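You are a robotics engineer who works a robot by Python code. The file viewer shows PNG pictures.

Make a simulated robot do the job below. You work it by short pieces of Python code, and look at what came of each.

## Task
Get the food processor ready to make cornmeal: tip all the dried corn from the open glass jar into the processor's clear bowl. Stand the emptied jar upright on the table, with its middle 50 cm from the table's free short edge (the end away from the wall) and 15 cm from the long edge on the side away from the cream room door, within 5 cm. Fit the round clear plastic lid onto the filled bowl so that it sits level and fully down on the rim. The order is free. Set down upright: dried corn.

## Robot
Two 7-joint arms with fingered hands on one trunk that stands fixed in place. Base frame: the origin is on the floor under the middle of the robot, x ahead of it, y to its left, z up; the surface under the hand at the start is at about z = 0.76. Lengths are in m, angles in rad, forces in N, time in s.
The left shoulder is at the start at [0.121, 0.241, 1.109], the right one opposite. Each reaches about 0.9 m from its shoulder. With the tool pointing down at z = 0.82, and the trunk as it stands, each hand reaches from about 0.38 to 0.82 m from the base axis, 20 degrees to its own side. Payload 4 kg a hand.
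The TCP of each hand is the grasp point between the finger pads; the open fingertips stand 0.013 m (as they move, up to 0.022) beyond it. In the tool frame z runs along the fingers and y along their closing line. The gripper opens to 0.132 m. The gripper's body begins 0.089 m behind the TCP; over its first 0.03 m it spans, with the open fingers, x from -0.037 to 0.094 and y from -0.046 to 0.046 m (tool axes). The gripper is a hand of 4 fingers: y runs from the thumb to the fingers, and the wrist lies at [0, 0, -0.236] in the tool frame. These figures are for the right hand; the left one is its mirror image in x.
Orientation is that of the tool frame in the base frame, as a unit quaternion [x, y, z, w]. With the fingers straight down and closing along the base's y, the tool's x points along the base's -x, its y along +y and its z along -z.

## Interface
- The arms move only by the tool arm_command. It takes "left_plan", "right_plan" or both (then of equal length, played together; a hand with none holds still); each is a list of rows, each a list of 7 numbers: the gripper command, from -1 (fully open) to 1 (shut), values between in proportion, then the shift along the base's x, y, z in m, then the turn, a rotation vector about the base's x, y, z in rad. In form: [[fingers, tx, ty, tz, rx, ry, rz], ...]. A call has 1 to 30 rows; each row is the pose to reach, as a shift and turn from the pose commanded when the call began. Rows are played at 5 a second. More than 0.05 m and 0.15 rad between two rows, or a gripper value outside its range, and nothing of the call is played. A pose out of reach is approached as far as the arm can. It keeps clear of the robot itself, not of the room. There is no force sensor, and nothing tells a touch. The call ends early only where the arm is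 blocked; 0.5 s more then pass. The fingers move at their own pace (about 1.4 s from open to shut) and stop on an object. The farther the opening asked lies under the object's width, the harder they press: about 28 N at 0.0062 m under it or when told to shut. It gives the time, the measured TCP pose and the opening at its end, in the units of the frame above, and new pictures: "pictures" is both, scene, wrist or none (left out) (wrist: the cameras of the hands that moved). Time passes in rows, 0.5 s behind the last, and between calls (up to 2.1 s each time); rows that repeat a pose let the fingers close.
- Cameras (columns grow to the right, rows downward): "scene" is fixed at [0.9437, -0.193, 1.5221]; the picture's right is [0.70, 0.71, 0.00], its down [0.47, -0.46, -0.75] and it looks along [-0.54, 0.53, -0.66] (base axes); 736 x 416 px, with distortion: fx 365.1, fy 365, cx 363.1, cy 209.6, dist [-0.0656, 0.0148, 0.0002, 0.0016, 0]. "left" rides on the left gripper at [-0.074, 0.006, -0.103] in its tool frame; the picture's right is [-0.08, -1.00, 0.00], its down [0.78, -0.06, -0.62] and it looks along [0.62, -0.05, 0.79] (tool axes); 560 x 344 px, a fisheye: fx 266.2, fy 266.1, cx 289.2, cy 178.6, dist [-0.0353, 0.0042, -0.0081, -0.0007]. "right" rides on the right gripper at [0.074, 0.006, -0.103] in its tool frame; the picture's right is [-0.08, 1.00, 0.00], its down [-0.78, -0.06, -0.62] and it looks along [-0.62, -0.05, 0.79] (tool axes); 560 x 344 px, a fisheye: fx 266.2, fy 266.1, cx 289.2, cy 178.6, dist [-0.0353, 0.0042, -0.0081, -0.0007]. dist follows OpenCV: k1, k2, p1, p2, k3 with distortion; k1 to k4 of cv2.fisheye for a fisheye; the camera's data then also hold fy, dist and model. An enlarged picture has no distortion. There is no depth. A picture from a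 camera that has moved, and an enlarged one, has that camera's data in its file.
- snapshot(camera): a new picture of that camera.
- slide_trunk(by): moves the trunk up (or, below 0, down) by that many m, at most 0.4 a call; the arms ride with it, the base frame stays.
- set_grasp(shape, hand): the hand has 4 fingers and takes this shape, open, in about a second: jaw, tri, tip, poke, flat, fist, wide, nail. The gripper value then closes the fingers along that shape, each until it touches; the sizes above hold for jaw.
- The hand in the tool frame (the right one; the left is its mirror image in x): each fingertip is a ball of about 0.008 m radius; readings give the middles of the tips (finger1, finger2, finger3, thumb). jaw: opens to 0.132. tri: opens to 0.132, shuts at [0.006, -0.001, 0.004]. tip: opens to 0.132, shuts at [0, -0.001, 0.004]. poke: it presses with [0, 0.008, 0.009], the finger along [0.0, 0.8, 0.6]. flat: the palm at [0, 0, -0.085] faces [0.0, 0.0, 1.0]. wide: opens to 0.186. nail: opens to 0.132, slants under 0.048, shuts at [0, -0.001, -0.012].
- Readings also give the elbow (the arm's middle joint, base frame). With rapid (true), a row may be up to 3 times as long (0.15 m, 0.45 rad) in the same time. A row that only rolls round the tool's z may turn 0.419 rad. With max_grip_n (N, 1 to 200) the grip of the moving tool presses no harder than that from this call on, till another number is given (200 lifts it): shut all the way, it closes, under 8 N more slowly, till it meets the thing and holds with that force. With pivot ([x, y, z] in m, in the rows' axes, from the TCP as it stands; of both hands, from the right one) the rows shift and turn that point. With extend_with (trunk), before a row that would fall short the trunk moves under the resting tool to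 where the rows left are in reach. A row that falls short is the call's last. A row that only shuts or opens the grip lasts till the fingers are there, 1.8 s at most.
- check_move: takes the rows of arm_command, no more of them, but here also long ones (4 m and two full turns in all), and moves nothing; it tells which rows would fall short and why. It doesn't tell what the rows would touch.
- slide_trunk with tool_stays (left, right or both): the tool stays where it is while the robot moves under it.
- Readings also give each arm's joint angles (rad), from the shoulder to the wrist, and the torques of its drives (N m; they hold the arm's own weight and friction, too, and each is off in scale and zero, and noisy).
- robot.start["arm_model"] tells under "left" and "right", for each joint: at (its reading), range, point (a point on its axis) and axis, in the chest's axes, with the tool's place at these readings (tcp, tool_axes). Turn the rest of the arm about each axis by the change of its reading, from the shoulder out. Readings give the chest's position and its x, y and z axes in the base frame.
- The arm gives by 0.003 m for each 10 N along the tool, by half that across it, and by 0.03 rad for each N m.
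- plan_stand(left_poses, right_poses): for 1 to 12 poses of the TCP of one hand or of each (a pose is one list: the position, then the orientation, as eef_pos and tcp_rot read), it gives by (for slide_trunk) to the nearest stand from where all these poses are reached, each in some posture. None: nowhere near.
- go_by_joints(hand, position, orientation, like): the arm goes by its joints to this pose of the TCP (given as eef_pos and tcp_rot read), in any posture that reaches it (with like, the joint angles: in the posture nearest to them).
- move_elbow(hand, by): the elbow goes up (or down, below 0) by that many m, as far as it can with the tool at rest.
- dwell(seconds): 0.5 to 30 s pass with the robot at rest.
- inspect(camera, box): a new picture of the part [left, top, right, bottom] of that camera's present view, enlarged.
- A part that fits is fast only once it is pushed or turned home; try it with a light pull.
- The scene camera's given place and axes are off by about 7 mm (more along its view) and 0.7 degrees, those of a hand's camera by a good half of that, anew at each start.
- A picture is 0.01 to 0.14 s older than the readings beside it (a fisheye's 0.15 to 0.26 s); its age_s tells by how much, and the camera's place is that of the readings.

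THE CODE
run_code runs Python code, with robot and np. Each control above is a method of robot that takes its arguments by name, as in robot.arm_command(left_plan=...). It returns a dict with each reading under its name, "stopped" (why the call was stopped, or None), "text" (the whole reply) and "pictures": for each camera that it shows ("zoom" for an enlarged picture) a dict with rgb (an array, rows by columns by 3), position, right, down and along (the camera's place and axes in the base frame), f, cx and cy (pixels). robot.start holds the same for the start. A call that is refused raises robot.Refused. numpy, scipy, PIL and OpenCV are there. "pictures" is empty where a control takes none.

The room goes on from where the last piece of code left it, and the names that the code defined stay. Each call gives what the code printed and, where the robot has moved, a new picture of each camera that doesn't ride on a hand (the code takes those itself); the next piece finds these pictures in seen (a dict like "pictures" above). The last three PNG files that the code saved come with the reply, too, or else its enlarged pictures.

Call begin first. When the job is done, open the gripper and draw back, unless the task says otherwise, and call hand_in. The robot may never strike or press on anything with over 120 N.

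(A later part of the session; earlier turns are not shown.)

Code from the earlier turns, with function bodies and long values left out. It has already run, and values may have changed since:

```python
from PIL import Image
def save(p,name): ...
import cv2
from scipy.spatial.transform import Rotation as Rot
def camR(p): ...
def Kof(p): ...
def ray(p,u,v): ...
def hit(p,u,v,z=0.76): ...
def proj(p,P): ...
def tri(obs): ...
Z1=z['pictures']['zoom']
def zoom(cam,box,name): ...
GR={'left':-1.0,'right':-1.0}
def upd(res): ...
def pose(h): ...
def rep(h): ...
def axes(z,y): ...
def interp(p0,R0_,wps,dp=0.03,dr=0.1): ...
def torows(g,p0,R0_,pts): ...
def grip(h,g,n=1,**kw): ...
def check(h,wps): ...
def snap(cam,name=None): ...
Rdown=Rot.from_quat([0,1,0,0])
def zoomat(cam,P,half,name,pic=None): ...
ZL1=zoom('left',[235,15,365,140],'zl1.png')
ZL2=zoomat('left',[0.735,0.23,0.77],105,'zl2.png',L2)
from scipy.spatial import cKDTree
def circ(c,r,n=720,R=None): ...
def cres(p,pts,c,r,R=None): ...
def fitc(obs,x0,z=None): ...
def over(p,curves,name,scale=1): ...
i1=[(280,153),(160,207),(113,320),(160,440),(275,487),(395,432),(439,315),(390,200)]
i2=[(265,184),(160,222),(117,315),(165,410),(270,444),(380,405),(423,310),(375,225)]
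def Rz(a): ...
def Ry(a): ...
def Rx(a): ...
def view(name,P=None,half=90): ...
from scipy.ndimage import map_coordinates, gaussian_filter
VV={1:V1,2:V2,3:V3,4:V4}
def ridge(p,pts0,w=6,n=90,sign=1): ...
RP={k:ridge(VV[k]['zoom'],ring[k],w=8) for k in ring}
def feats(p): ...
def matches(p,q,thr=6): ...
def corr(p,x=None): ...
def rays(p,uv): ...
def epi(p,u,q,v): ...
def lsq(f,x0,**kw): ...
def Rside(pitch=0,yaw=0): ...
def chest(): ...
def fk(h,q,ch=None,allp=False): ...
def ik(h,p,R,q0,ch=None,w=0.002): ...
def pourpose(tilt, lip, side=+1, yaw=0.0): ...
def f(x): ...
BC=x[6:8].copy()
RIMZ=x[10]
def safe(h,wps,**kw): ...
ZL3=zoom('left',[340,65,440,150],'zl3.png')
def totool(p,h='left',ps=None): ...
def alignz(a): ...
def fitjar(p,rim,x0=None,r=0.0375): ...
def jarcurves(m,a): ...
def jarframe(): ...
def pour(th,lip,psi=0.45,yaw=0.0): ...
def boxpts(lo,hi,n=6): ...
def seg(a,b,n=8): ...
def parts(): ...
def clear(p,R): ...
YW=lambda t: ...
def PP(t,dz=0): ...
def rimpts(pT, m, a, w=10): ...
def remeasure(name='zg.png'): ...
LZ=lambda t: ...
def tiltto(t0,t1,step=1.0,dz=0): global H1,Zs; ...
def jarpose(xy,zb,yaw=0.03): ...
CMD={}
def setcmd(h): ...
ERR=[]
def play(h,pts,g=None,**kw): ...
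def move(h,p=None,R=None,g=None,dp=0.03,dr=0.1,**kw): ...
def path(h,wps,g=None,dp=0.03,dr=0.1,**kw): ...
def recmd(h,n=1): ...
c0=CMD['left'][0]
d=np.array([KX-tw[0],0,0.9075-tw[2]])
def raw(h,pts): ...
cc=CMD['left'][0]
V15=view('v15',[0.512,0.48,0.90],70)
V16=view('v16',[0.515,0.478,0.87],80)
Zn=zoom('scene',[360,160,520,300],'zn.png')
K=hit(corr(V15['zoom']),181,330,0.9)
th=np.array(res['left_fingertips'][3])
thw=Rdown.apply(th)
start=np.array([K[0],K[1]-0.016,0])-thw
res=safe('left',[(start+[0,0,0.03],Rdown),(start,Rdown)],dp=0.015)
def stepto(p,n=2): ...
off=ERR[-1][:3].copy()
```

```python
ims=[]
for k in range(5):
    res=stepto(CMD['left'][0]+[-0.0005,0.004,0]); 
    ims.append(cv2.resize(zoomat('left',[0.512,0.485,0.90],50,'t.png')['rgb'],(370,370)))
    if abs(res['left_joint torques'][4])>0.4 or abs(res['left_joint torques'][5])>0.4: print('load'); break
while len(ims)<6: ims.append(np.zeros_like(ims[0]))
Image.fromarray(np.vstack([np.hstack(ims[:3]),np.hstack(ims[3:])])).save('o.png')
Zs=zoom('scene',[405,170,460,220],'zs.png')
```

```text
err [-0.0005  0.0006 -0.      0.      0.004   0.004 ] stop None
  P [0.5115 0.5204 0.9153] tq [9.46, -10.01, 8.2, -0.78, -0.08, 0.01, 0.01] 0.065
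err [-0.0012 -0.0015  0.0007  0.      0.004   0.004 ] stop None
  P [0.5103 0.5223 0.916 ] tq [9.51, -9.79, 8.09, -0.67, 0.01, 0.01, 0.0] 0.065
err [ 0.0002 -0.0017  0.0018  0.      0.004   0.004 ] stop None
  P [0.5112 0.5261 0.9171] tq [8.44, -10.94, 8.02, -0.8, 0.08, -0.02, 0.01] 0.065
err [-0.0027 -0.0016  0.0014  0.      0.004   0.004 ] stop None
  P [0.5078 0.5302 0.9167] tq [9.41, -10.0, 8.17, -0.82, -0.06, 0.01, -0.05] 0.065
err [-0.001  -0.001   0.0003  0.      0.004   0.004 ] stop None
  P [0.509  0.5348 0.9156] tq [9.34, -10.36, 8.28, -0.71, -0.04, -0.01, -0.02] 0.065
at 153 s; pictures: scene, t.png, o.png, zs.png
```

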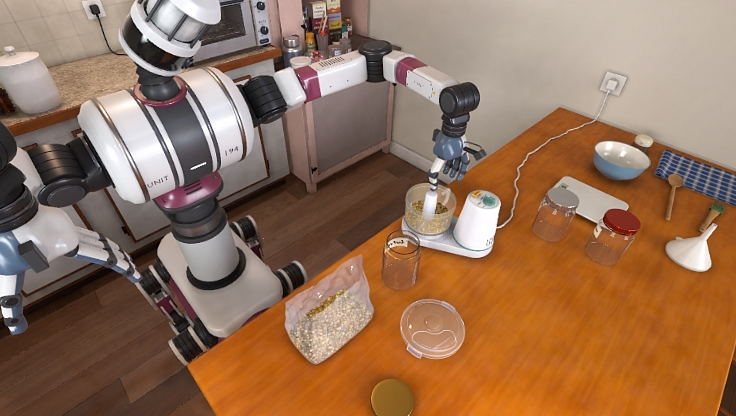

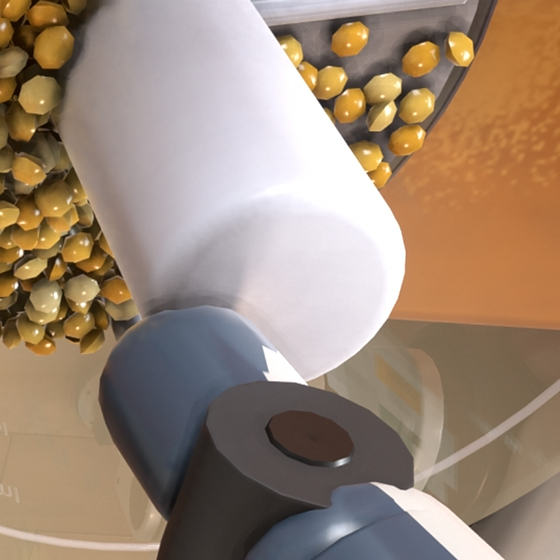

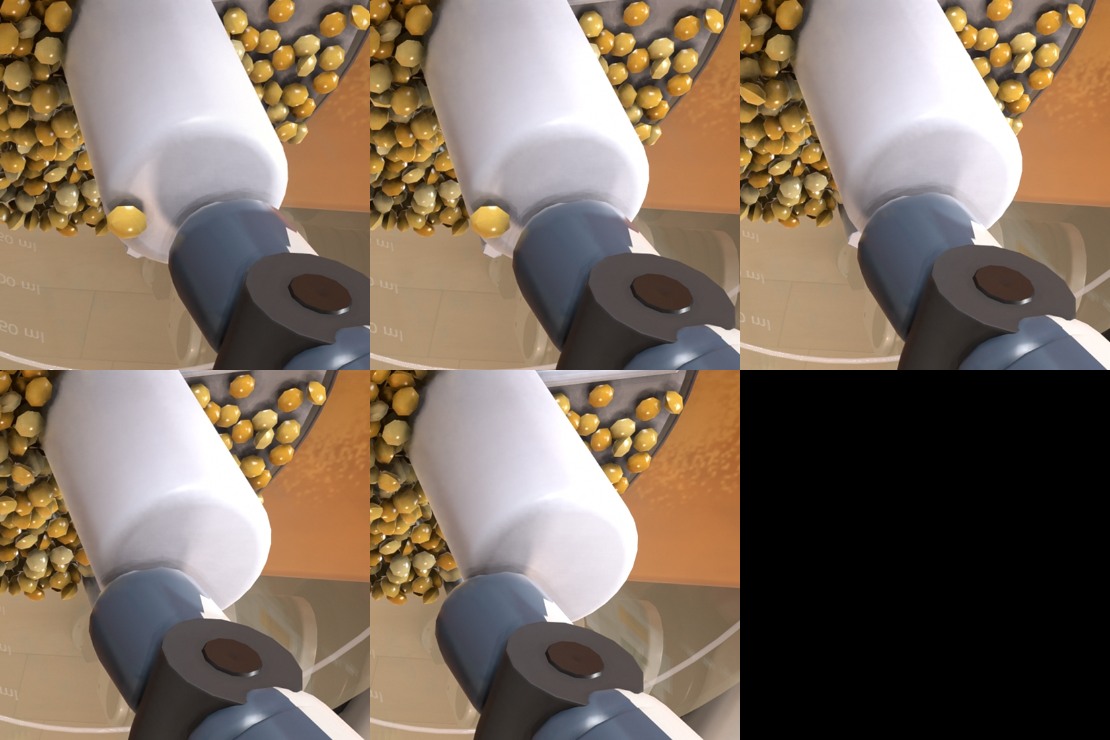

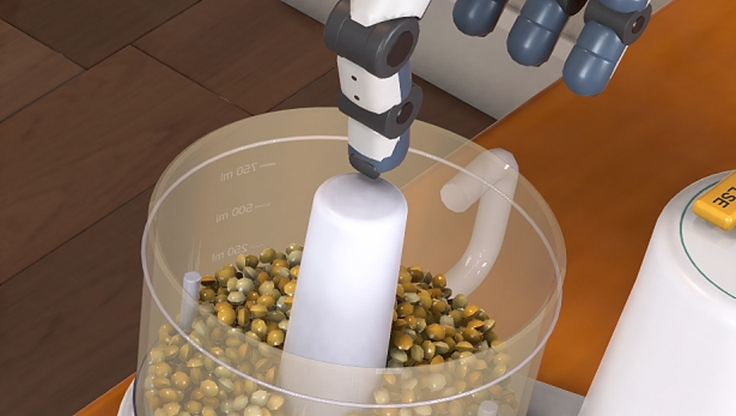

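```python
print(np.mean(ERR[-8:],axis=0)); recmd('left',8)
cc=CMD['left'][0]
res=safe('left',[(cc+[0,0,0.09],Rdown)],dp=0.02)
res=upd(robot.set_grasp(shape='wide',hand='left')); GR['left']=-1; print(res['left_gripper_width'],res['left_fingertips'])
RL=Rz(-np.pi/4)*Rdown
LC=np.array([0.731,0.232])
res=safe('left',[([0.60,0.40,1.02],Rdown),([0.735,0.225,1.0],RL),([0.74,0.222,0.88],RL)],dp=0.03); rep('left'); print(ERR)
upd(robot.dwell(seconds=0.5))
V18=view('v18',np.r_[LC,0.77],110); save(V18['raw'],'v18r.png')
check('left',[(np.r_[LC,0.765],RL),(np.r_[LC,1.0],RL),(np.r_[BC,1.0],Rz(-0.26)*Rdown),(np.r_[BC,0.87],Rz(-0.26)*Rdown)])
```

```text
[-0.0009 -0.0008  0.0008  0.0007  0.0042  0.004 ]
recmd [-0.0009 -0.0008  0.0008  0.0007  0.0042  0.004 ]
0.1539 [[-0.0234, 0.0996, -0.0111], [0.0012, 0.0991, -0.0099], [0.0224, 0.1007, -0.0112], [-0.0002, -0.0981, -0.0131]]
left t 159.7 pos [0.7411 0.2213 0.8803] z [ 0.0026  0.0011 -1.    ] y [0.7093 0.7049 0.0026] w 0.185 stop None
   q [2.049, 0.37, 1.136, 0.916, 1.939, 1.403, -1.887] elbow [0.4473, 0.3386, 1.1597] tq [20.67, -0.36, 5.74, -1.91, -0.05, -0.13, 0.06]
[array([-0.0003, -0.0004, -0.0014, -0.    ,  0.    , -0.008 ]), array([ 0.0011, -0.0007,  0.0003,  0.0011, -0.0026, -0.0031])]
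every row is in reach
left fingertips at the last pose, as now bent (base frame): [[0.563, 0.572, 0.883], [0.541, 0.578, 0.883], [0.518, 0.583, 0.882], [0.488, 0.38, 0.887]]
at 160 s; pictures: scene, v18.png, v18r.png
```

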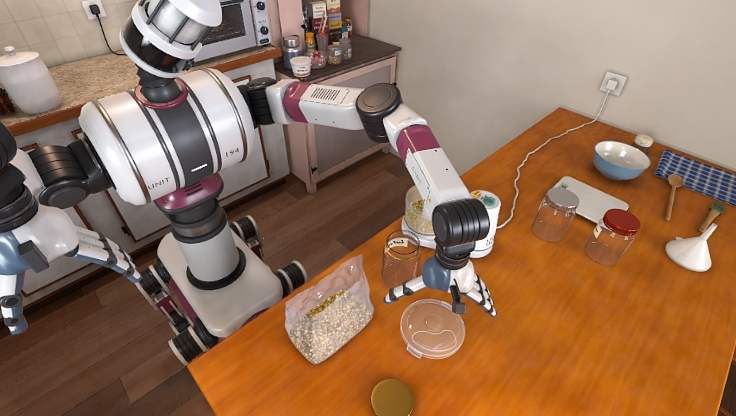

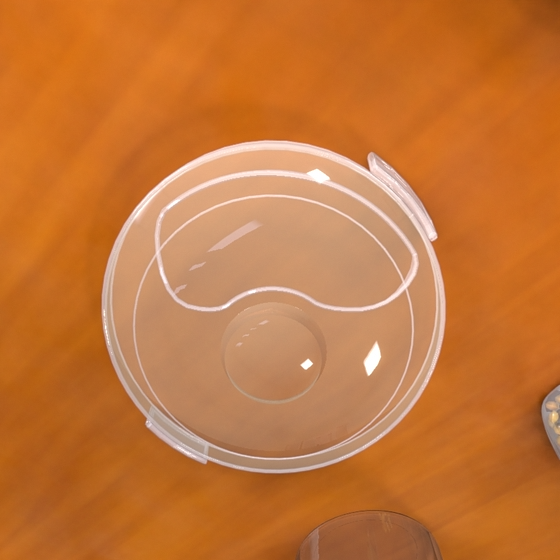

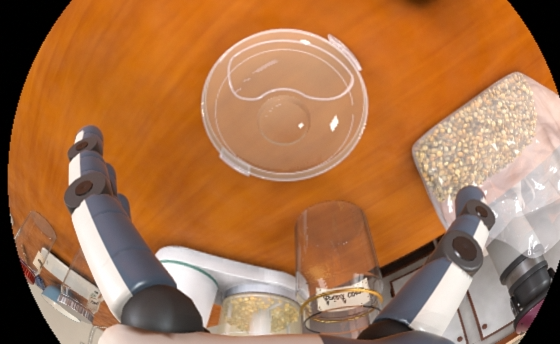

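```python
i4=[(270,196),(180,228),(134,320),(170,415),(265,458),(375,422),(413,320),(365,228)]
IR={'a':(ZL1,ridge(ZL1,i1,w=5)),'b':(ZL2,ridge(ZL2,i2,w=5)),'c':(V18['zoom'],ridge(V18['zoom'],i4,w=5))}
i5=[(100,306),(200,344),(290,357),(370,349),(408,328),(412,310),(380,283),(300,250)]
print('inner',fitc([(corr(p),q) for p,q in IR.values()],[0.73,0.232,0.78,0.057]),fitc([(corr(p),q) for p,q in IR.values()]+[(corr(ZL3),i5*5)],[0.73,0.232,0.78,0.057]))
xi=fitc([(corr(p),q) for p,q in IR.values()]+[(corr(ZL3),i5*5)],[0.73,0.232,0.78,0.057])[0]
for p,q in IR.values(): print(fitc([(corr(p),q)],xi,z=xi[2]))
def fitzr(obs,c,x0):
    x,s=lsq(lambda x:np.concatenate([cres(p,q,[c[0],c[1],x[0]],x[1]) for p,q in obs]),np.array(x0)); return x,np.sqrt(np.mean(s.fun**2))
print('bottom',fitzr([(corr(ZL3),[(60,402),(150,433),(280,452),(370,446),(420,425),(435,400)]),(corr(V18['zoom']),[(270,141),(200,155)]),(corr(ZL2),[(265,122)])],xi,[0.76,0.072]))
print('toprim',fitzr([(corr(ZL3),[(70,361),(175,398),(280,413),(370,409),(425,393),(452,360)]),(corr(V18['zoom']),[(270,471),(400,421),(105,320),(443,310)]),(corr(ZL2),[(270,460)])],xi,[0.774,0.072]))
for uv in [(371,155),(436,238),(147,425),(207,462)]:
    h=hit(corr(V18['zoom']),*uv,0.767)[:2]-xi[:2]; print(np.degrees(np.arctan2(h[1],h[0])),np.linalg.norm(h))
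print('bump',tri([(corr(V18['zoom']),272,358),(corr(ZL2),268,350),(corr(ZL3),210,232)]))
```

```text
inner (array([0.7343, 0.2327, 0.7853, 0.0569]), np.float64(2.486389903729436)) (array([0.7333, 0.233 , 0.7824, 0.0572]), np.float64(4.905830697122144))
(array([0.734 , 0.2318, 0.7824, 0.0578]), np.float64(0.3469482078814346))
(array([0.7333, 0.2327, 0.7824, 0.0572]), np.float64(0.5364717627840878))
(array([0.7317, 0.2345, 0.7824, 0.0581]), np.float64(0.660822236759401))
bottom (array([0.7645, 0.0716]), np.float64(2.1194524812677487))
toprim (array([0.7756, 0.0714]), np.float64(1.7695918133833723))
-69.35277813955501 0.07543654042062446
-100.39751167945604 0.07507555711609189
87.2413174892107 0.08214699605883376
112.89333172986585 0.082520618133666
bump (array([0.7329, 0.2336, 0.7916]), [array([ 0.226 , -2.5221]), array([-2.0503,  1.8792]), array([ 0.2365, -0.1894])])
at 160 s; pictures: none, as the robot has not moved
```

```python
LC=np.array([0.7333,0.2328])
TIP={}
for g in (-0.75,-0.62,-0.53):
    res=grip('left',g,n=3); print(g,res['left_gripper_width'],res['left_fingertips']); TIP[g]=np.array(res['left_fingertips'])
Zs=zoom('scene',[375,250,505,365],'zs.png')
H=snap('left','h1.png')
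res=grip('left',-0.75,n=2)
```

```text
-0.75 0.1623 [[-0.0231, 0.09, -0.0046], [0.0002, 0.0884, -0.0044], [0.0223, 0.0888, -0.0049], [0.0008, -0.0915, -0.0061]]
-0.62 0.1521 [[-0.0227, 0.0825, -0.0005], [-0.0003, 0.0844, -0.0011], [0.0231, 0.0833, -0.0002], [0.0003, -0.0848, -0.0019]]
-0.53 0.139 [[-0.0229, 0.0781, 0.0023], [0.0004, 0.0781, 0.0026], [0.0223, 0.0781, 0.0024], [-0.0001, -0.081, 0.0002]]
at 166 s; pictures: scene, zs.png, h1.png
```

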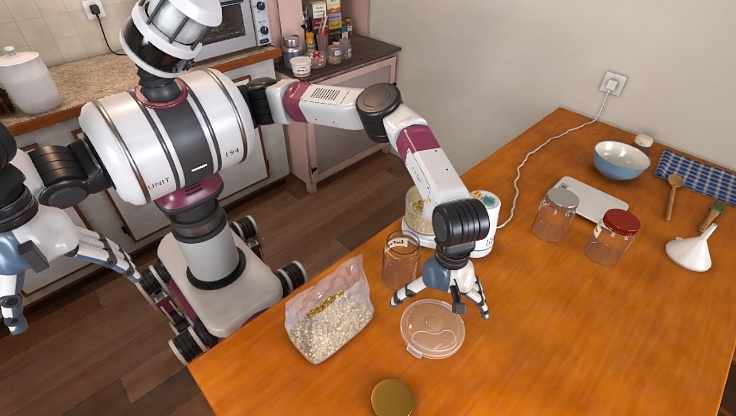

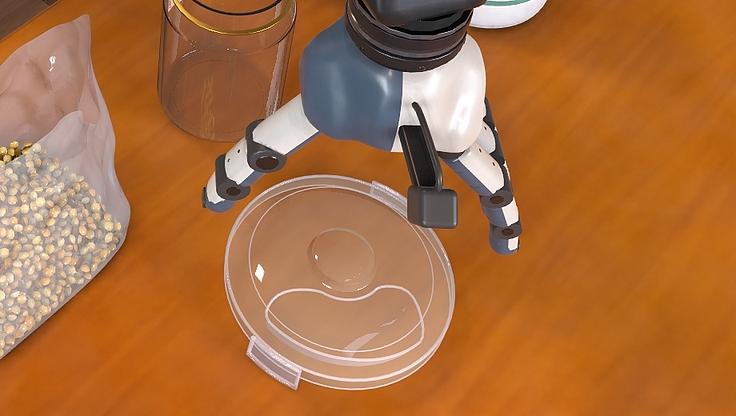

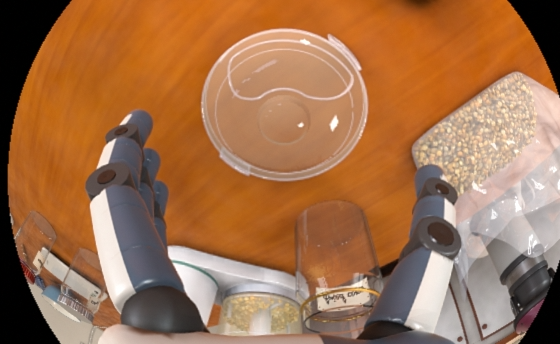

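```python
Rtilt=Rot.from_rotvec([-0.012,0,0])   # about tool x: thumb side lower
RLg=RL*Rtilt
print(RLg.apply([0,-0.08,0]),RLg.apply([0,0.08,0]))
ctr=np.r_[LC,0]-RLg.apply([0,-0.001,0])
res=safe('left',[(ctr+[0,0,0.82],RLg),(ctr+[0,0,0.785],RLg)],dp=0.012); rep('left'); print(ERR[-1])
upd(robot.dwell(seconds=0.5))
H=snap('left','h1.png')
for z_ in (0.778,0.773,0.770,0.768,0.766):
    res=stepto(ctr+[0,0,z_])
    if res['left_joint torques'][0]<16.5: print('touch'); break
H=snap('left','h2.png');Zs=zoom('scene',[375,260,505,375],'zs.png')
```

```text
[-0.0566 -0.0566 -0.001 ] [0.0566 0.0566 0.001 ]
left t 168.5 pos [0.7335 0.2327 0.7839] z [ 0.0049  0.0066 -1.    ] y [0.7106 0.7036 0.0082] w 0.162 stop None
   q [1.911, 0.391, 1.103, 0.937, 1.881, 1.246, -1.876] elbow [0.4494, 0.3477, 1.1095] tq [20.6, -0.26, 5.53, -1.45, -0.04, -0.17, 0.02]
[-0.0005 -0.0008 -0.0011 -0.0018  0.0036 -0.0049]
err [-0.0005  0.0001  0.0005  0.      0.0028 -0.0049] stop None
  P [0.7335 0.2336 0.7785] tq [20.46, -0.83, 5.69, -2.09, -0.05, -0.15, 0.02] 0.162
err [ 0.0002  0.0001  0.0009  0.      0.0028 -0.0049] stop None
  P [0.7342 0.2336 0.7739] tq [20.12, -0.84, 5.45, -2.12, -0.08, -0.12, 0.03] 0.162
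err [ 0.0001  0.0001  0.0003  0.      0.0028 -0.0049] stop None
  P [0.7341 0.2336 0.7703] tq [20.16, -0.78, 5.66, -2.24, -0.01, -0.12, 0.02] 0.162
err [ 0.0008  0.0002 -0.      0.      0.0028 -0.0049] stop None
  P [0.7348 0.2337 0.768 ] tq [19.67, -1.23, 5.84, -2.07, -0.03, -0.14, -0.01] 0.162
err [ 0.0005 -0.     -0.0014  0.      0.0028 -0.0049] stop None
  P [0.7345 0.2335 0.7646] tq [19.85, -1.14, 5.68, -2.18, -0.02, -0.13, -0.08] 0.162
at 173 s; pictures: scene, h1.png, h2.png, zs.png
```

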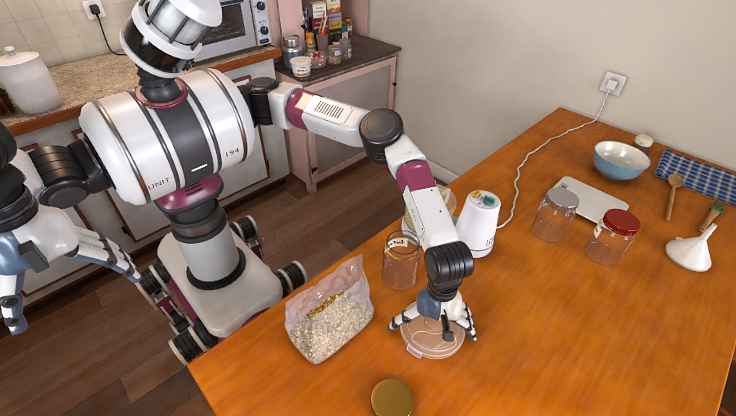

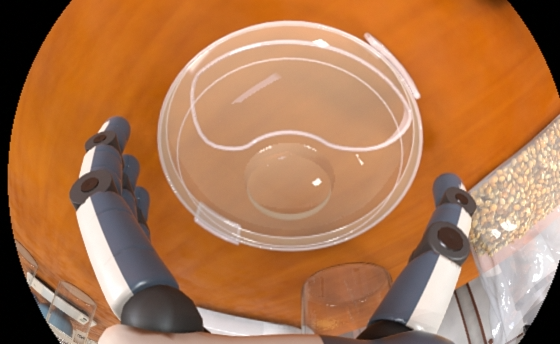

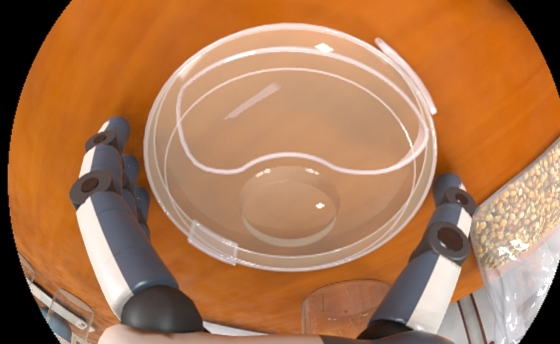

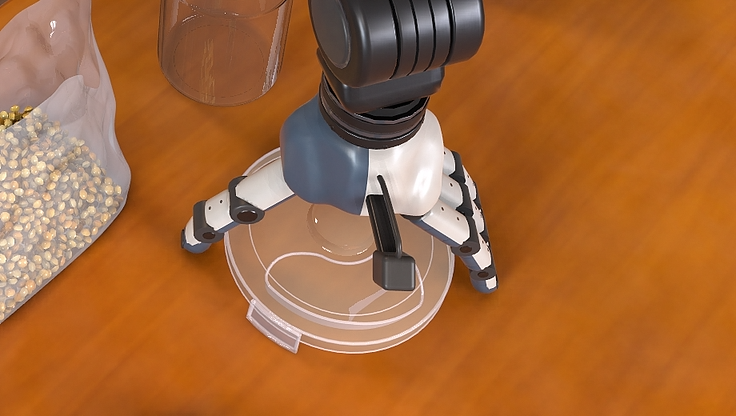

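```python
print(res['left_fingertips'])
for z_ in (0.7648,0.7636,0.7624,0.7612):
    res=stepto(ctr+[0,0,z_])
    if res['left_joint torques'][0]<17.8: print('touch at',z_); break
res=stepto(ctr+[0,0,0.772])
```

```text
[[-0.0224, 0.0897, -0.0043], [0.0005, 0.0891, -0.0046], [0.0231, 0.0893, -0.0042], [0.0001, -0.0921, -0.007]]
err [ 0.0008 -0.0009 -0.      0.      0.0028 -0.0049] stop None
  P [0.7348 0.2326 0.7648] tq [20.18, -1.04, 5.78, -2.01, -0.05, -0.08, 0.04] 0.162
err [ 0.0001  0.0003 -0.0003  0.      0.0028 -0.0049] stop None
  P [0.7341 0.2338 0.7633] tq [19.5, -1.01, 5.65, -2.01, 0.04, -0.05, 0.0] 0.162
err [-0.      0.0002  0.0014 -0.0018  0.0036 -0.0049] stop None
  P [0.734  0.2337 0.7638] tq [19.44, -0.98, 5.73, -1.77, 0.04, 0.02, -0.02] 0.162
err [-0.     -0.      0.0024 -0.0037  0.0044 -0.005 ] stop None
  P [0.734  0.2335 0.7636] tq [18.14, -1.35, 5.05, -1.78, 0.08, -0.05, -0.05] 0.1621
err [ 0.0001  0.0011 -0.0001 -0.0026  0.0017 -0.005 ] stop None
  P [0.7341 0.2346 0.7719] tq [20.69, -0.42, 5.66, -1.72, 0.01, -0.01, 0.03] 0.1621
at 176 s; pictures: scene
```

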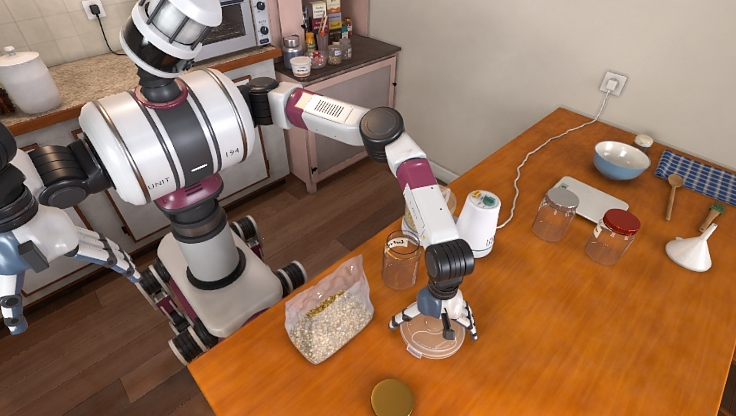

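```python
LB=[135,10,445,290]
ZA=zoom('left',LB,'za.png'); PA=pose('left'); CA=CMD['left']
res=grip('left',1.0,n=3,max_grip_n=6); rep('left'); print(res['left_fingertips'])
res=grip('left',1.0,n=3); rep('left'); print(res['left_fingertips'])
res=grip('left',1.0,n=3,max_grip_n=16); rep('left'); print(res['left_fingertips'])
ZB=zoom('left',LB,'zb.png'); PB=pose('left')
Zs=zoom('scene',[375,260,505,375],'zs.png')
```

```text
left t 177.6 pos [0.7341 0.234  0.773 ] z [ 0.0068  0.0058 -1.    ] y [0.7106 0.7036 0.0089] w 0.1397 stop None
   q [1.887, 0.384, 1.103, 0.922, 1.874, 1.229, -1.883] elbow [0.4518, 0.3434, 1.1053] tq [19.39, -0.13, 5.58, -2.32, -0.01, 0.01, -0.01]
[[-0.0228, 0.0764, 0.0039], [-0.0003, 0.0787, 0.0021], [0.0226, 0.0755, 0.0043], [0.0005, -0.082, -0.0001]]
left t 178.4 pos [0.7342 0.2343 0.7731] z [ 0.0049  0.0066 -1.    ] y [0.7106 0.7036 0.0082] w 0.138 stop None
   q [1.887, 0.384, 1.103, 0.918, 1.876, 1.23, -1.885] elbow [0.4497, 0.3405, 1.1048] tq [18.53, -0.96, 4.75, -1.54, 0.06, 0.13, -0.02]
[[-0.023, 0.0753, 0.0043], [0.0001, 0.0786, 0.002], [0.0226, 0.0755, 0.0043], [-0.0005, -0.0829, 0.0]]
left t 179.1 pos [0.7336 0.2349 0.773 ] z [ 0.0068  0.0058 -1.    ] y [0.7106 0.7036 0.0089] w 0.1356 stop None
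   q [1.887, 0.384, 1.103, 0.92, 1.874, 1.23, -1.885] elbow [0.4501, 0.3476, 1.1039] tq [17.56, -1.06, 5.23, -1.23, 0.28, 0.09, -0.04]
[[-0.0232, 0.0741, 0.0048], [-0.0004, 0.0774, 0.0032], [0.0232, 0.0739, 0.0051], [0.0003, -0.0816, 0.0004]]
at 179 s; pictures: scene, za.png, zb.png, zs.png
```

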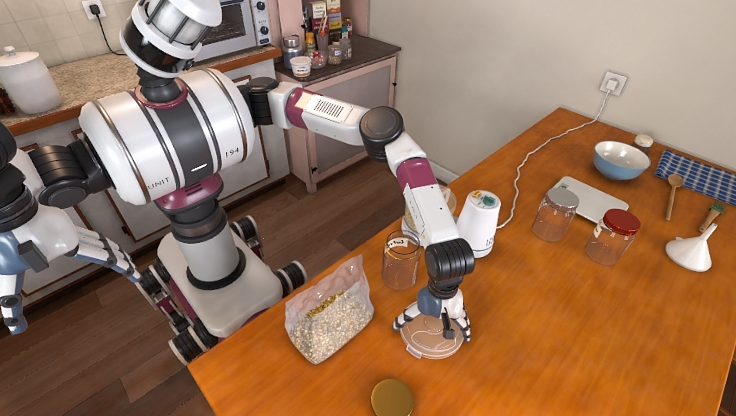

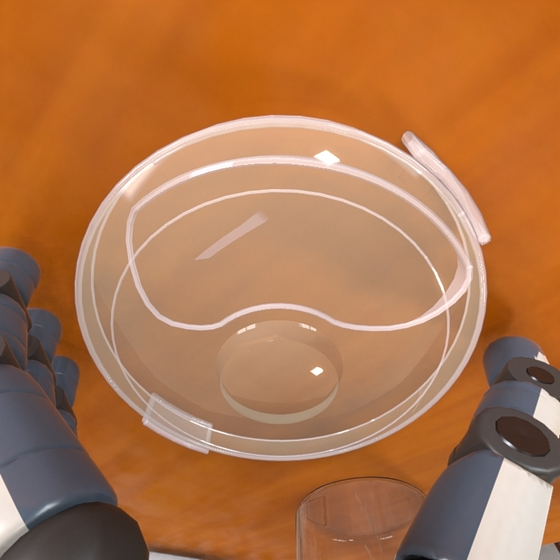

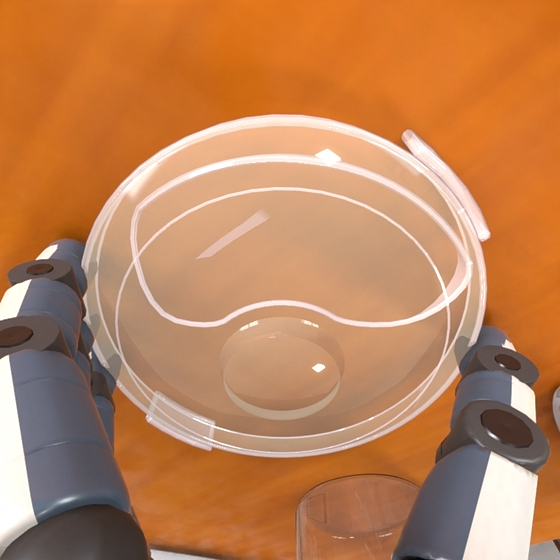

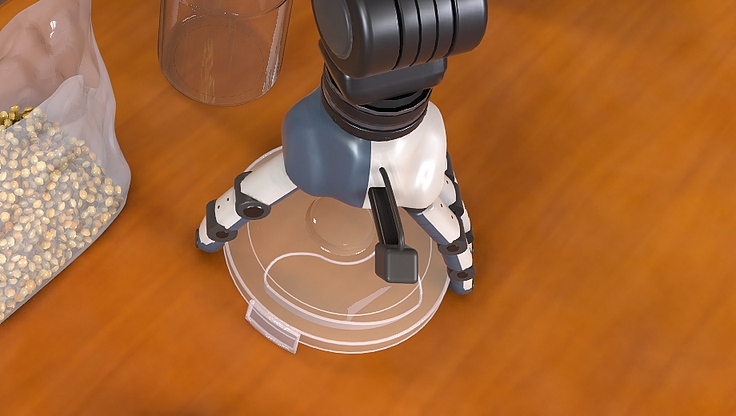

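```python
cc=CMD['left'][0]
res=move('left',cc+[0,0,0.02],dp=0.004); rep('left'); print(res['left_fingertips'])
res=move('left',cc+[0,0,0.06],dp=0.01); upd(robot.dwell(seconds=1.0)); rep('left'); print(res['left_fingertips'])
ZC=zoom('left',LB,'zc.png'); PC=pose('left')
Image.fromarray(cv2.addWeighted(ZB['rgb'],0.5,ZC['rgb'],0.5,0)).save('o.png')
Zs=zoom('scene',[375,240,505,355],'zs.png')
```

```text
left t 180.5 pos [0.7339 0.2342 0.7914] z [ 0.0068  0.0058 -1.    ] y [0.7106 0.7036 0.0089] w 0.135 stop None
   q [1.922, 0.396, 1.108, 0.944, 1.88, 1.257, -1.874] elbow [0.4501, 0.3476, 1.1148] tq [21.32, -1.56, 6.19, -2.12, 0.11, 0.05, 0.05]
[[-0.0227, 0.0735, 0.0065], [-0.0004, 0.0771, 0.0037], [0.0232, 0.0739, 0.0051], [0.0, -0.083, -0.0002]]
left t 182.8 pos [0.7352 0.2337 0.8313] z [ 0.0057  0.0085 -0.9999] y [0.7106 0.7036 0.01  ] w 0.135 stop None
   q [1.986, 0.41, 1.122, 0.97, 1.894, 1.316, -1.868] elbow [0.4435, 0.3519, 1.136] tq [20.81, -0.89, 6.21, -2.34, 0.02, -0.04, 0.02]
[[-0.0227, 0.0735, 0.0065], [-0.0004, 0.0771, 0.0037], [0.0232, 0.0739, 0.0051], [0.0, -0.083, -0.0002]]
at 183 s; pictures: scene, zc.png, o.png, zs.png
```

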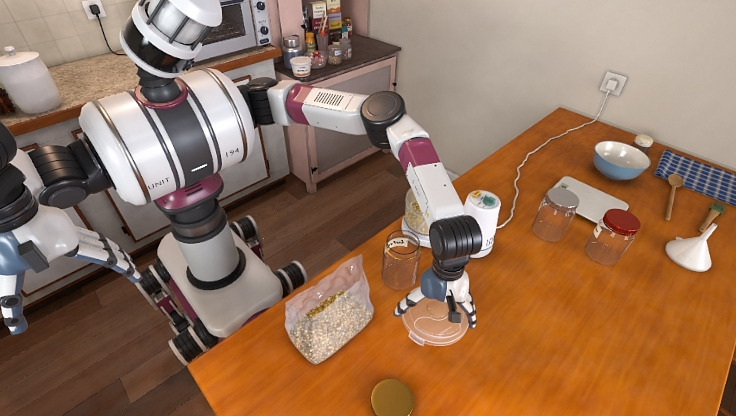

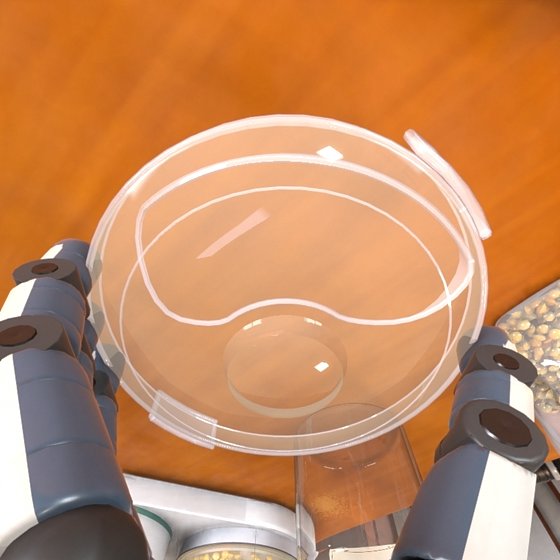

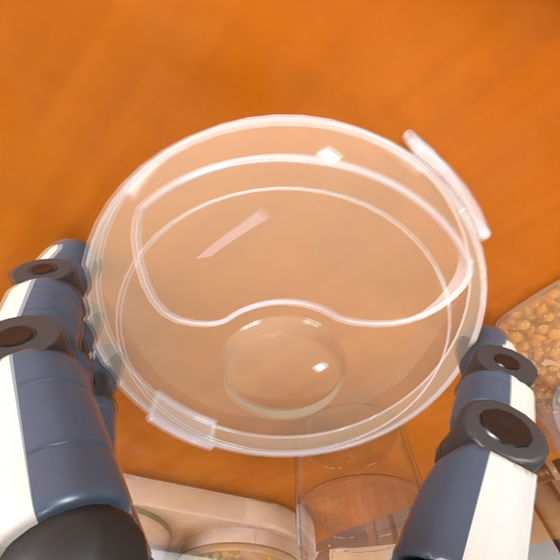

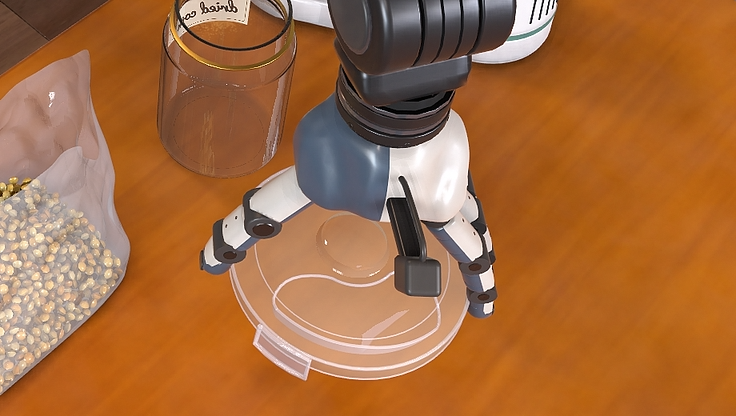

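```python
iA=[(280,191),(170,221),(113,315),(160,405),(280,439),(400,400),(451,305),(395,222)]
iB=[(280,188),(172,219),(116,312),(163,403),(282,437),(402,397),(452,302),(396,220)]
iC=[(283,187),(175,219),(120,311),(167,402),(285,436),(404,396),(453,302),(398,220)]
def ridge2(p,uv0,w=4,thr=5):
    # refine points along normals of a closed predicted curve; thin bright ridge
    g=gaussian_filter(p['rgb'].astype(float)[...,2],0.7); s=np.arange(-w,w+.01,0.1); out=[]; n_=len(uv0)
    for i in range(n_):
        t=uv0[(i+1)%n_]-uv0[i-1]; t/=np.linalg.norm(t); n=np.array([-t[1],t[0]]); P=uv0[i]
        if not(8<P[0]<g.shape[1]-8 and 8<P[1]<g.shape[0]-8): continue
        F=lambda o: np.mean([map_coordinates(g,[P[1]+(s+o)*n[1]+k*t[1],P[0]+(s+o)*n[0]+k*t[0]],order=1) for k in (-1.5,0,1.5)],axis=0)
        pr=F(0)-0.5*(F(-3)+F(3)); k=pr.argmax()
        if min(F(0)[k]-F(-3)[k],F(0)[k]-F(3)[k])>thr and 0<k<len(s)-1: out.append(P+s[k]*n)
    return np.array(out)
def ellpts(pts,n=120):
    (cx,cy),(a,b),ang=cv2.fitEllipse(np.array(pts,np.float32)); t=np.linspace(0,2*np.pi,n,endpoint=False); A=np.radians(ang)
    return (np.array([[np.cos(A),-np.sin(A)],[np.sin(A),np.cos(A)]])@np.array([a/2*np.cos(t),b/2*np.sin(t)])).T+[cx,cy]
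def getring(p,pts0,w=4):
    q=ridge2(p,ellpts(pts0),w)
    for it in range(3):
        E=ellpts(q,1500); d=cKDTree(E).query(q)[0]; q2=q[d<max(0.8,2*np.median(d))]; q=ridge2(p,ellpts(q2),1.5)
    E=ellpts(q,3000); d=cKDTree(E).query(q)[0]; return q[d<0.8]
def fit5(p,q,c0,r,up):
    up=np.array(up,float); R0_=alignz(up) if up[2]>-0.99 else Rot.from_rotvec([np.pi,0,0])
    f=lambda x: cres(p,q,x[:3],r,Rot.from_rotvec([x[3]*10,x[4]*10,0])*R0_)
    x,s=lsq(f,np.r_[c0,0,0]); n=(Rot.from_rotvec([x[3]*10,x[4]*10,0])*R0_).apply([0,0,1]); return x[:3],n,np.sqrt(np.mean(s.fun**2)),len(q)
RA,RB,RC=getring(ZA,iA),getring(ZB,iB),getring(ZC,iC)
for nm,Z,q,ps in (('A',ZA,RA,PA),('B',ZB,RB,PB),('C',ZC,RC,PC)):
    c,n,e,k=fit5(totool(Z,ps=ps),q,[0,0,-0.01],0.0572,[0,0,-1]); print(nm,c,n,e,k,'world',ps[0]+ps[1].apply(c),ps[1].apply(n))
for k,(p,q) in IR.items():
    q=getring(p,q); IR[k]=(p,q); print(k,fit5(corr(p),q,[0.733,0.233,0.782],0.0572,[0,0,1]))
for k in VV:
    RP[k]=getring(VV[k]['zoom'],RP[k]); print(k,fit5(corr(VV[k]['zoom']),RP[k],np.r_[BC,0.87],0.068,[0,0,1]))
RP16=getring(V16['zoom'],proj(corr(V16['zoom']),circ(np.r_[BC,0.87],0.068,20)),6); print(16,fit5(corr(V16['zoom']),RP16,np.r_[BC,0.87],0.068,[0,0,1]))
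```

```text
A [ 0.0002 -0.002  -0.0095] [ 0.0891 -0.0012 -0.996 ] 0.3777210253015527 72 world [0.7325 0.2332 0.7814] [-0.0703  0.0567  0.9959]
B [-0.0003 -0.0047 -0.0075] [ 0.0849 -0.0016 -0.9964] 0.3519918197541658 72 world [0.7304 0.2313 0.7804] [-0.0676  0.0534  0.9963]
C [ 0.0007 -0.0057 -0.0071] [ 0.0813 -0.0024 -0.9967] 0.3638505110533441 80 world [0.7306 0.2302 0.8383] [-0.0646  0.0477  0.9968]
a (array([0.7351, 0.2321, 0.7861]), array([-0.0051, -0.0025,  1.    ]), np.float64(0.11375544201294588), 117)
b (array([0.7333, 0.2327, 0.7825]), array([-0.0022, -0.0038,  1.    ]), np.float64(0.19822668340995317), 111)
c (array([0.7326, 0.2335, 0.785 ]), array([-0.0014, -0.0045,  1.    ]), np.float64(0.21624307914558022), 111)
1 (array([0.5154, 0.4791, 0.8718]), array([-0.0044, -0.0041,  1.    ]), np.float64(0.16711732258399298), 116)
2 (array([0.5144, 0.4794, 0.8721]), array([ 0.0014, -0.0057,  1.    ]), np.float64(0.24369270360031084), 112)
3 (array([0.5153, 0.4768, 0.8698]), array([-0.0037,  0.0026,  1.    ]), np.float64(0.18511187084656722), 107)
4 (array([0.5148, 0.478 , 0.8702]), array([-0.0005,  0.0071,  1.    ]), np.float64(0.21813955104031776), 97)
6 (array([0.5158, 0.4774, 0.8697]), array([0.0019, 0.0017, 1.    ]), np.float64(0.3464087414963769), 102)
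16 (array([0.5148, 0.4778, 0.8714]), array([-0.0034, -0.0031,  1.    ]), np.float64(0.2009760020382694), 109)
at 183 s; pictures: none, as the robot has not moved
```

```python
over(corr(ZA),[circ(np.r_[LC,0.7835],0.0572,90),circ(np.r_[LC,0.7755],0.0715,90),circ(np.r_[LC,0.762],0.0715,90)],'o.png',2)
PR=proj(corr(ZA),circ(np.r_[LC,0.7835],0.0572,20))
iA=[(280,191),(170,221),(113,315),(135,385),(280,451),(400,402),(451,305),(395,222)]
iB=[(280,188),(172,219),(116,312),(138,382),(282,448),(402,399),(452,302),(396,220)]
iC=[(283,187),(175,219),(120,311),(142,381),(285,447),(404,398),(453,302),(398,220)]
RA,RB,RC=getring(ZA,iA),getring(ZB,iB),getring(ZC,iC)
for nm,Z,q,ps in (('A',ZA,RA,PA),('B',ZB,RB,PB),('C',ZC,RC,PC)):
    c,n,e,k=fit5(totool(Z,ps=ps),q,[0,0,-0.01],0.0572,[0,0,-1]); print(nm,c,n,e,k,'world',ps[0]+ps[1].apply(c),ps[1].apply(n))
im=cv2.resize(ZC['rgb'],None,fx=2,fy=2,interpolation=cv2.INTER_CUBIC)
for u,v in RC: cv2.circle(im,(int(u*2+1),int(v*2+1)),1,(0,0,255),-1)
Image.fromarray(im).save('o2.png')
```

```text
A [ 0.0009 -0.0017 -0.0123] [ 0.002   0.0054 -1.    ] 0.197466095462187 104 world [0.7322 0.234  0.7842] [-0.0043 -0.0006  1.    ]
B [ 0.0003 -0.0045 -0.0104] [ 0.0011  0.0048 -1.    ] 0.17943565912956494 103 world [0.7301 0.2319 0.7833] [-0.0042 -0.0017  1.    ]
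C [ 0.0011 -0.0057 -0.0104] [ 0.0049  0.0009 -1.    ] 0.18137487397747137 102 world [0.7303 0.2304 0.8416] [-0.0085 -0.0044  1.    ]
at 183 s; pictures: o.png, o2.png
```

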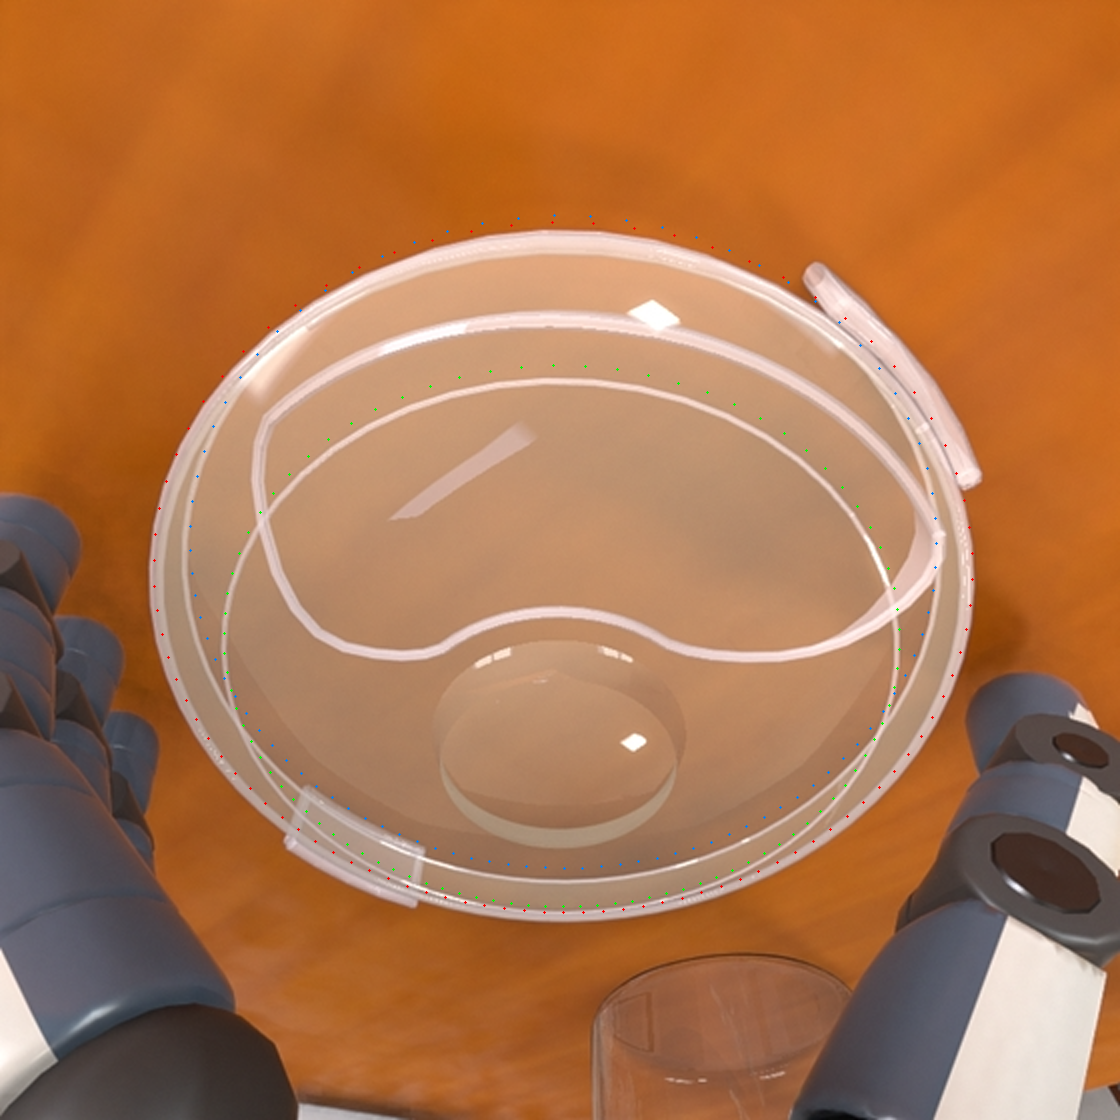

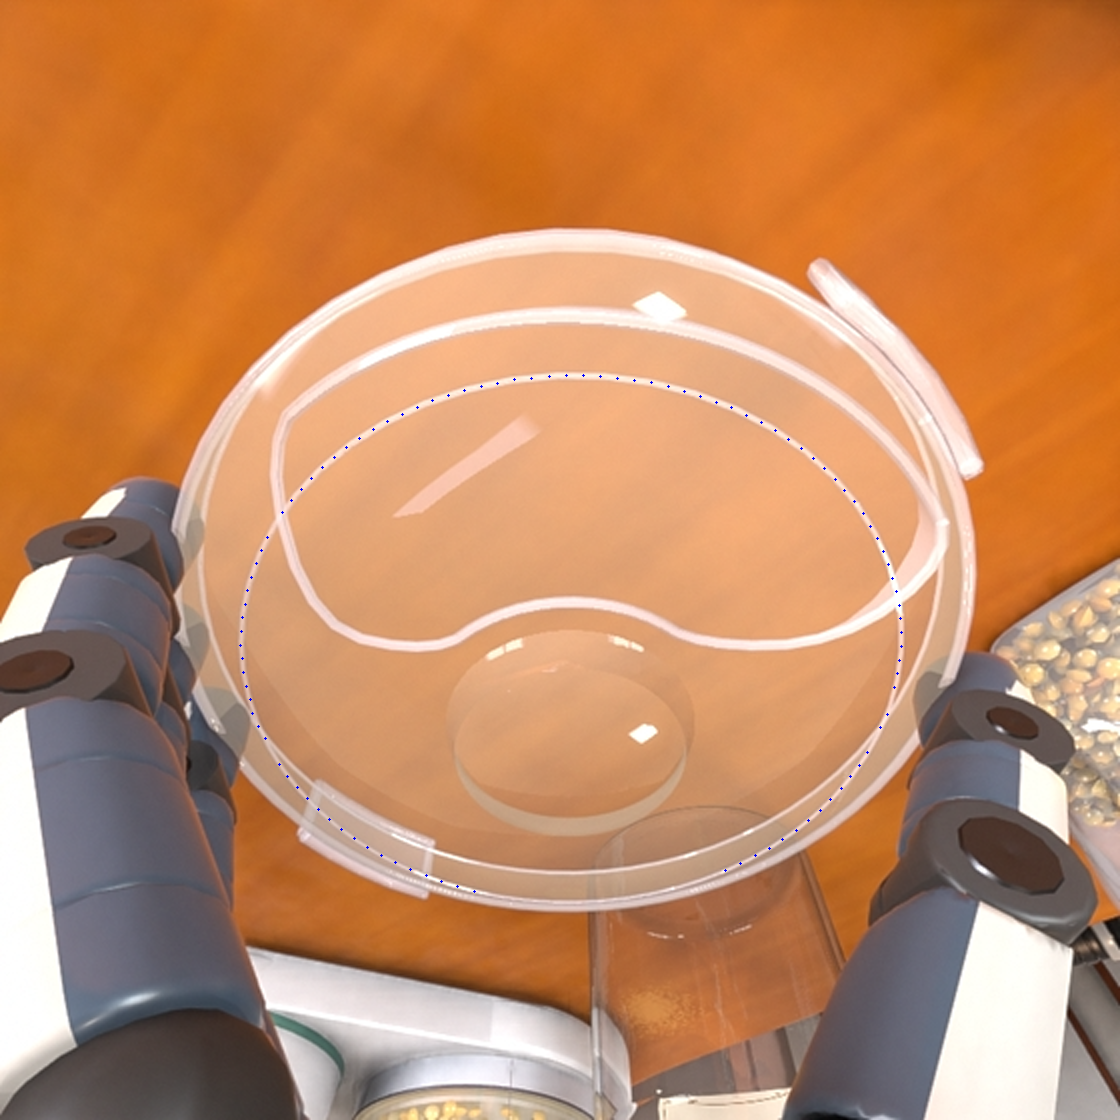

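```python
LT=np.array([0.0013,-0.0057,-0.0101]); LN=np.array([0.001,0.001,-1.0])
def lidpose(xy,zring,yaw=-0.26):
    R=Rz(yaw)*Rdown; n=R.apply(LN); R=alignz(n).inv()*R
    return np.r_[xy,zring]-R.apply(LT),R
cc,Rc=CMD['left']
res=safe('left',[(np.r_[cc[:2],0.99],Rc),lidpose([0.60,0.38],1.0,-0.45),lidpose(BC,1.0),lidpose(BC,0.935)],dp=0.025,dr=0.08); upd(robot.dwell(seconds=1.0)); rep('left'); print(res['left_fingertips'],ERR[-1])
ZD=zoom('left',LB,'zd.png'); PD=pose('left')
Zs=zoom('scene',[385,150,485,240],'zs.png')
```

```text
left t 189.0 pos [0.5173 0.4841 0.925 ] z [-0.0017  0.0022 -1.    ] y [0.2618 0.9651 0.0017] w 0.1345 stop None
   q [2.487, 1.337, 0.953, 1.751, 1.709, 1.562, -1.47] elbow [0.2124, 0.5701, 1.1594] tq [10.11, -9.32, 8.18, -0.67, 0.01, -0.04, -0.01]
[[-0.0229, 0.0732, 0.0049], [-0.0006, 0.0768, 0.0028], [0.0232, 0.0739, 0.0051], [-0.0001, -0.0825, -0.0004]] [-0.0005  0.0005 -0.0003  0.0013  0.003  -0.0068]
at 189 s; pictures: scene, zd.png, zs.png
```

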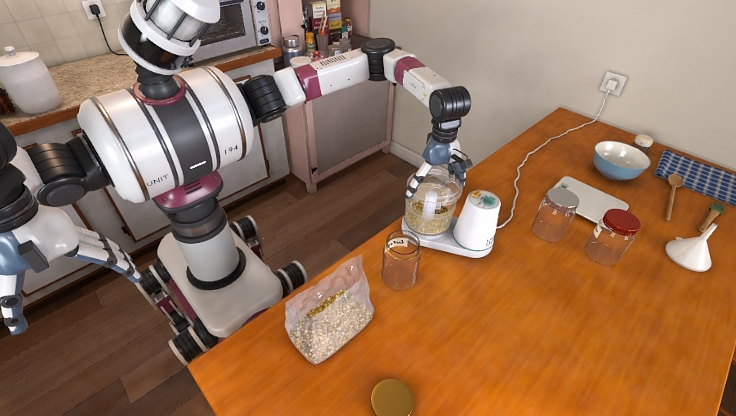

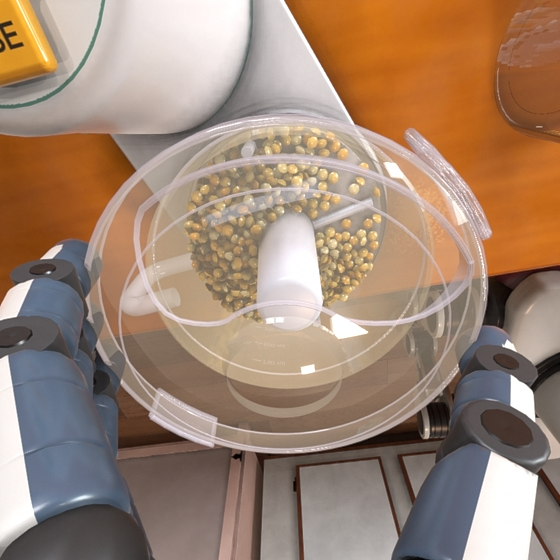

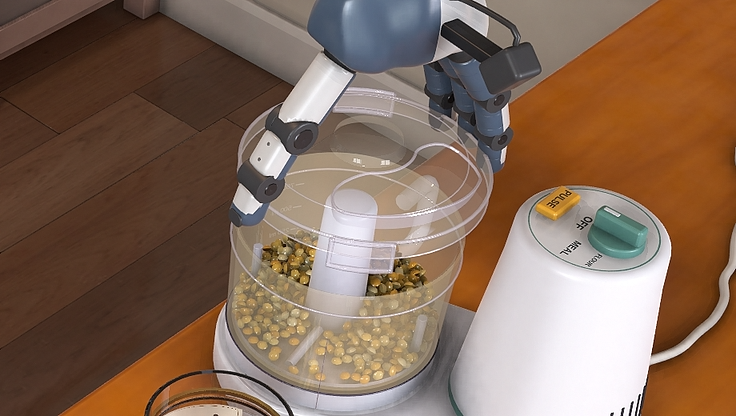

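```python
res=move('left',*lidpose(BC,0.914),dp=0.006); upd(robot.dwell(seconds=1.0)); rep('left'); print(ERR[-1])
def measure(name='o.png'):
    Z=zoom('left',LB,'zd.png'); ps=pose('left'); T=totool(Z,ps=ps)
    ql=getring(Z,proj(T,circ(LT,0.0576,24)),3); cl,nl,e,k=fit5(T,ql,LT,0.0576,[0,0,-1]); print('lid',cl,nl,e,k)
    W=corr(Z); qb=getring(Z,proj(W,circ(np.r_[BC,0.871],0.068,24)),4); cb,nb,e,k=fit5(W,qb,np.r_[BC,0.871],0.068,[0,0,1]); print('bowl',cb,nb,e,k)
    clw=ps[0]+ps[1].apply(cl); nlw=ps[1].apply(nl); print('lid world',clw,nlw,' lid-bowl',clw-cb,'tilt',nlw-nb)
    im=cv2.resize(Z['rgb'],None,fx=2,fy=2,interpolation=cv2.INTER_CUBIC)
    for q,c in ((ql,(0,0,255)),(qb,(255,0,0))):
        for u,v in q: cv2.circle(im,(int(u*2+1),int(v*2+1)),1,c,-1)
    Image.fromarray(im).save(name); return Z
ZE=measure()
Zs=zoom('scene',[395,165,470,225],'zs.png')
```

```text
left t 191.0 pos [0.5181 0.483  0.9036] z [-0.0017  0.0022 -1.    ] y [0.2618 0.9651 0.0017] w 0.1345 stop None
   q [2.454, 1.34, 0.932, 1.761, 1.691, 1.511, -1.464] elbow [0.2133, 0.5729, 1.1595] tq [10.1, -8.75, 8.27, -0.61, -0.03, -0.01, -0.05]
[ 0.0004 -0.0005 -0.0007  0.0033  0.0027 -0.0048]
lid [ 0.0011 -0.0043 -0.0106] [ 0.0152  0.0211 -0.9997] 0.3748880950545263 68
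bowl [0.5148 0.4772 0.8693] [-0.0033 -0.0062  1.    ] 0.263646747055853 87
lid world [0.5159 0.4791 0.9142] [-0.0074  0.0221  0.9997]  lid-bowl [0.0011 0.0019 0.0449] tilt [-0.0041  0.0284 -0.0002]
at 191 s; pictures: scene, zd.png, o.png, zs.png
```

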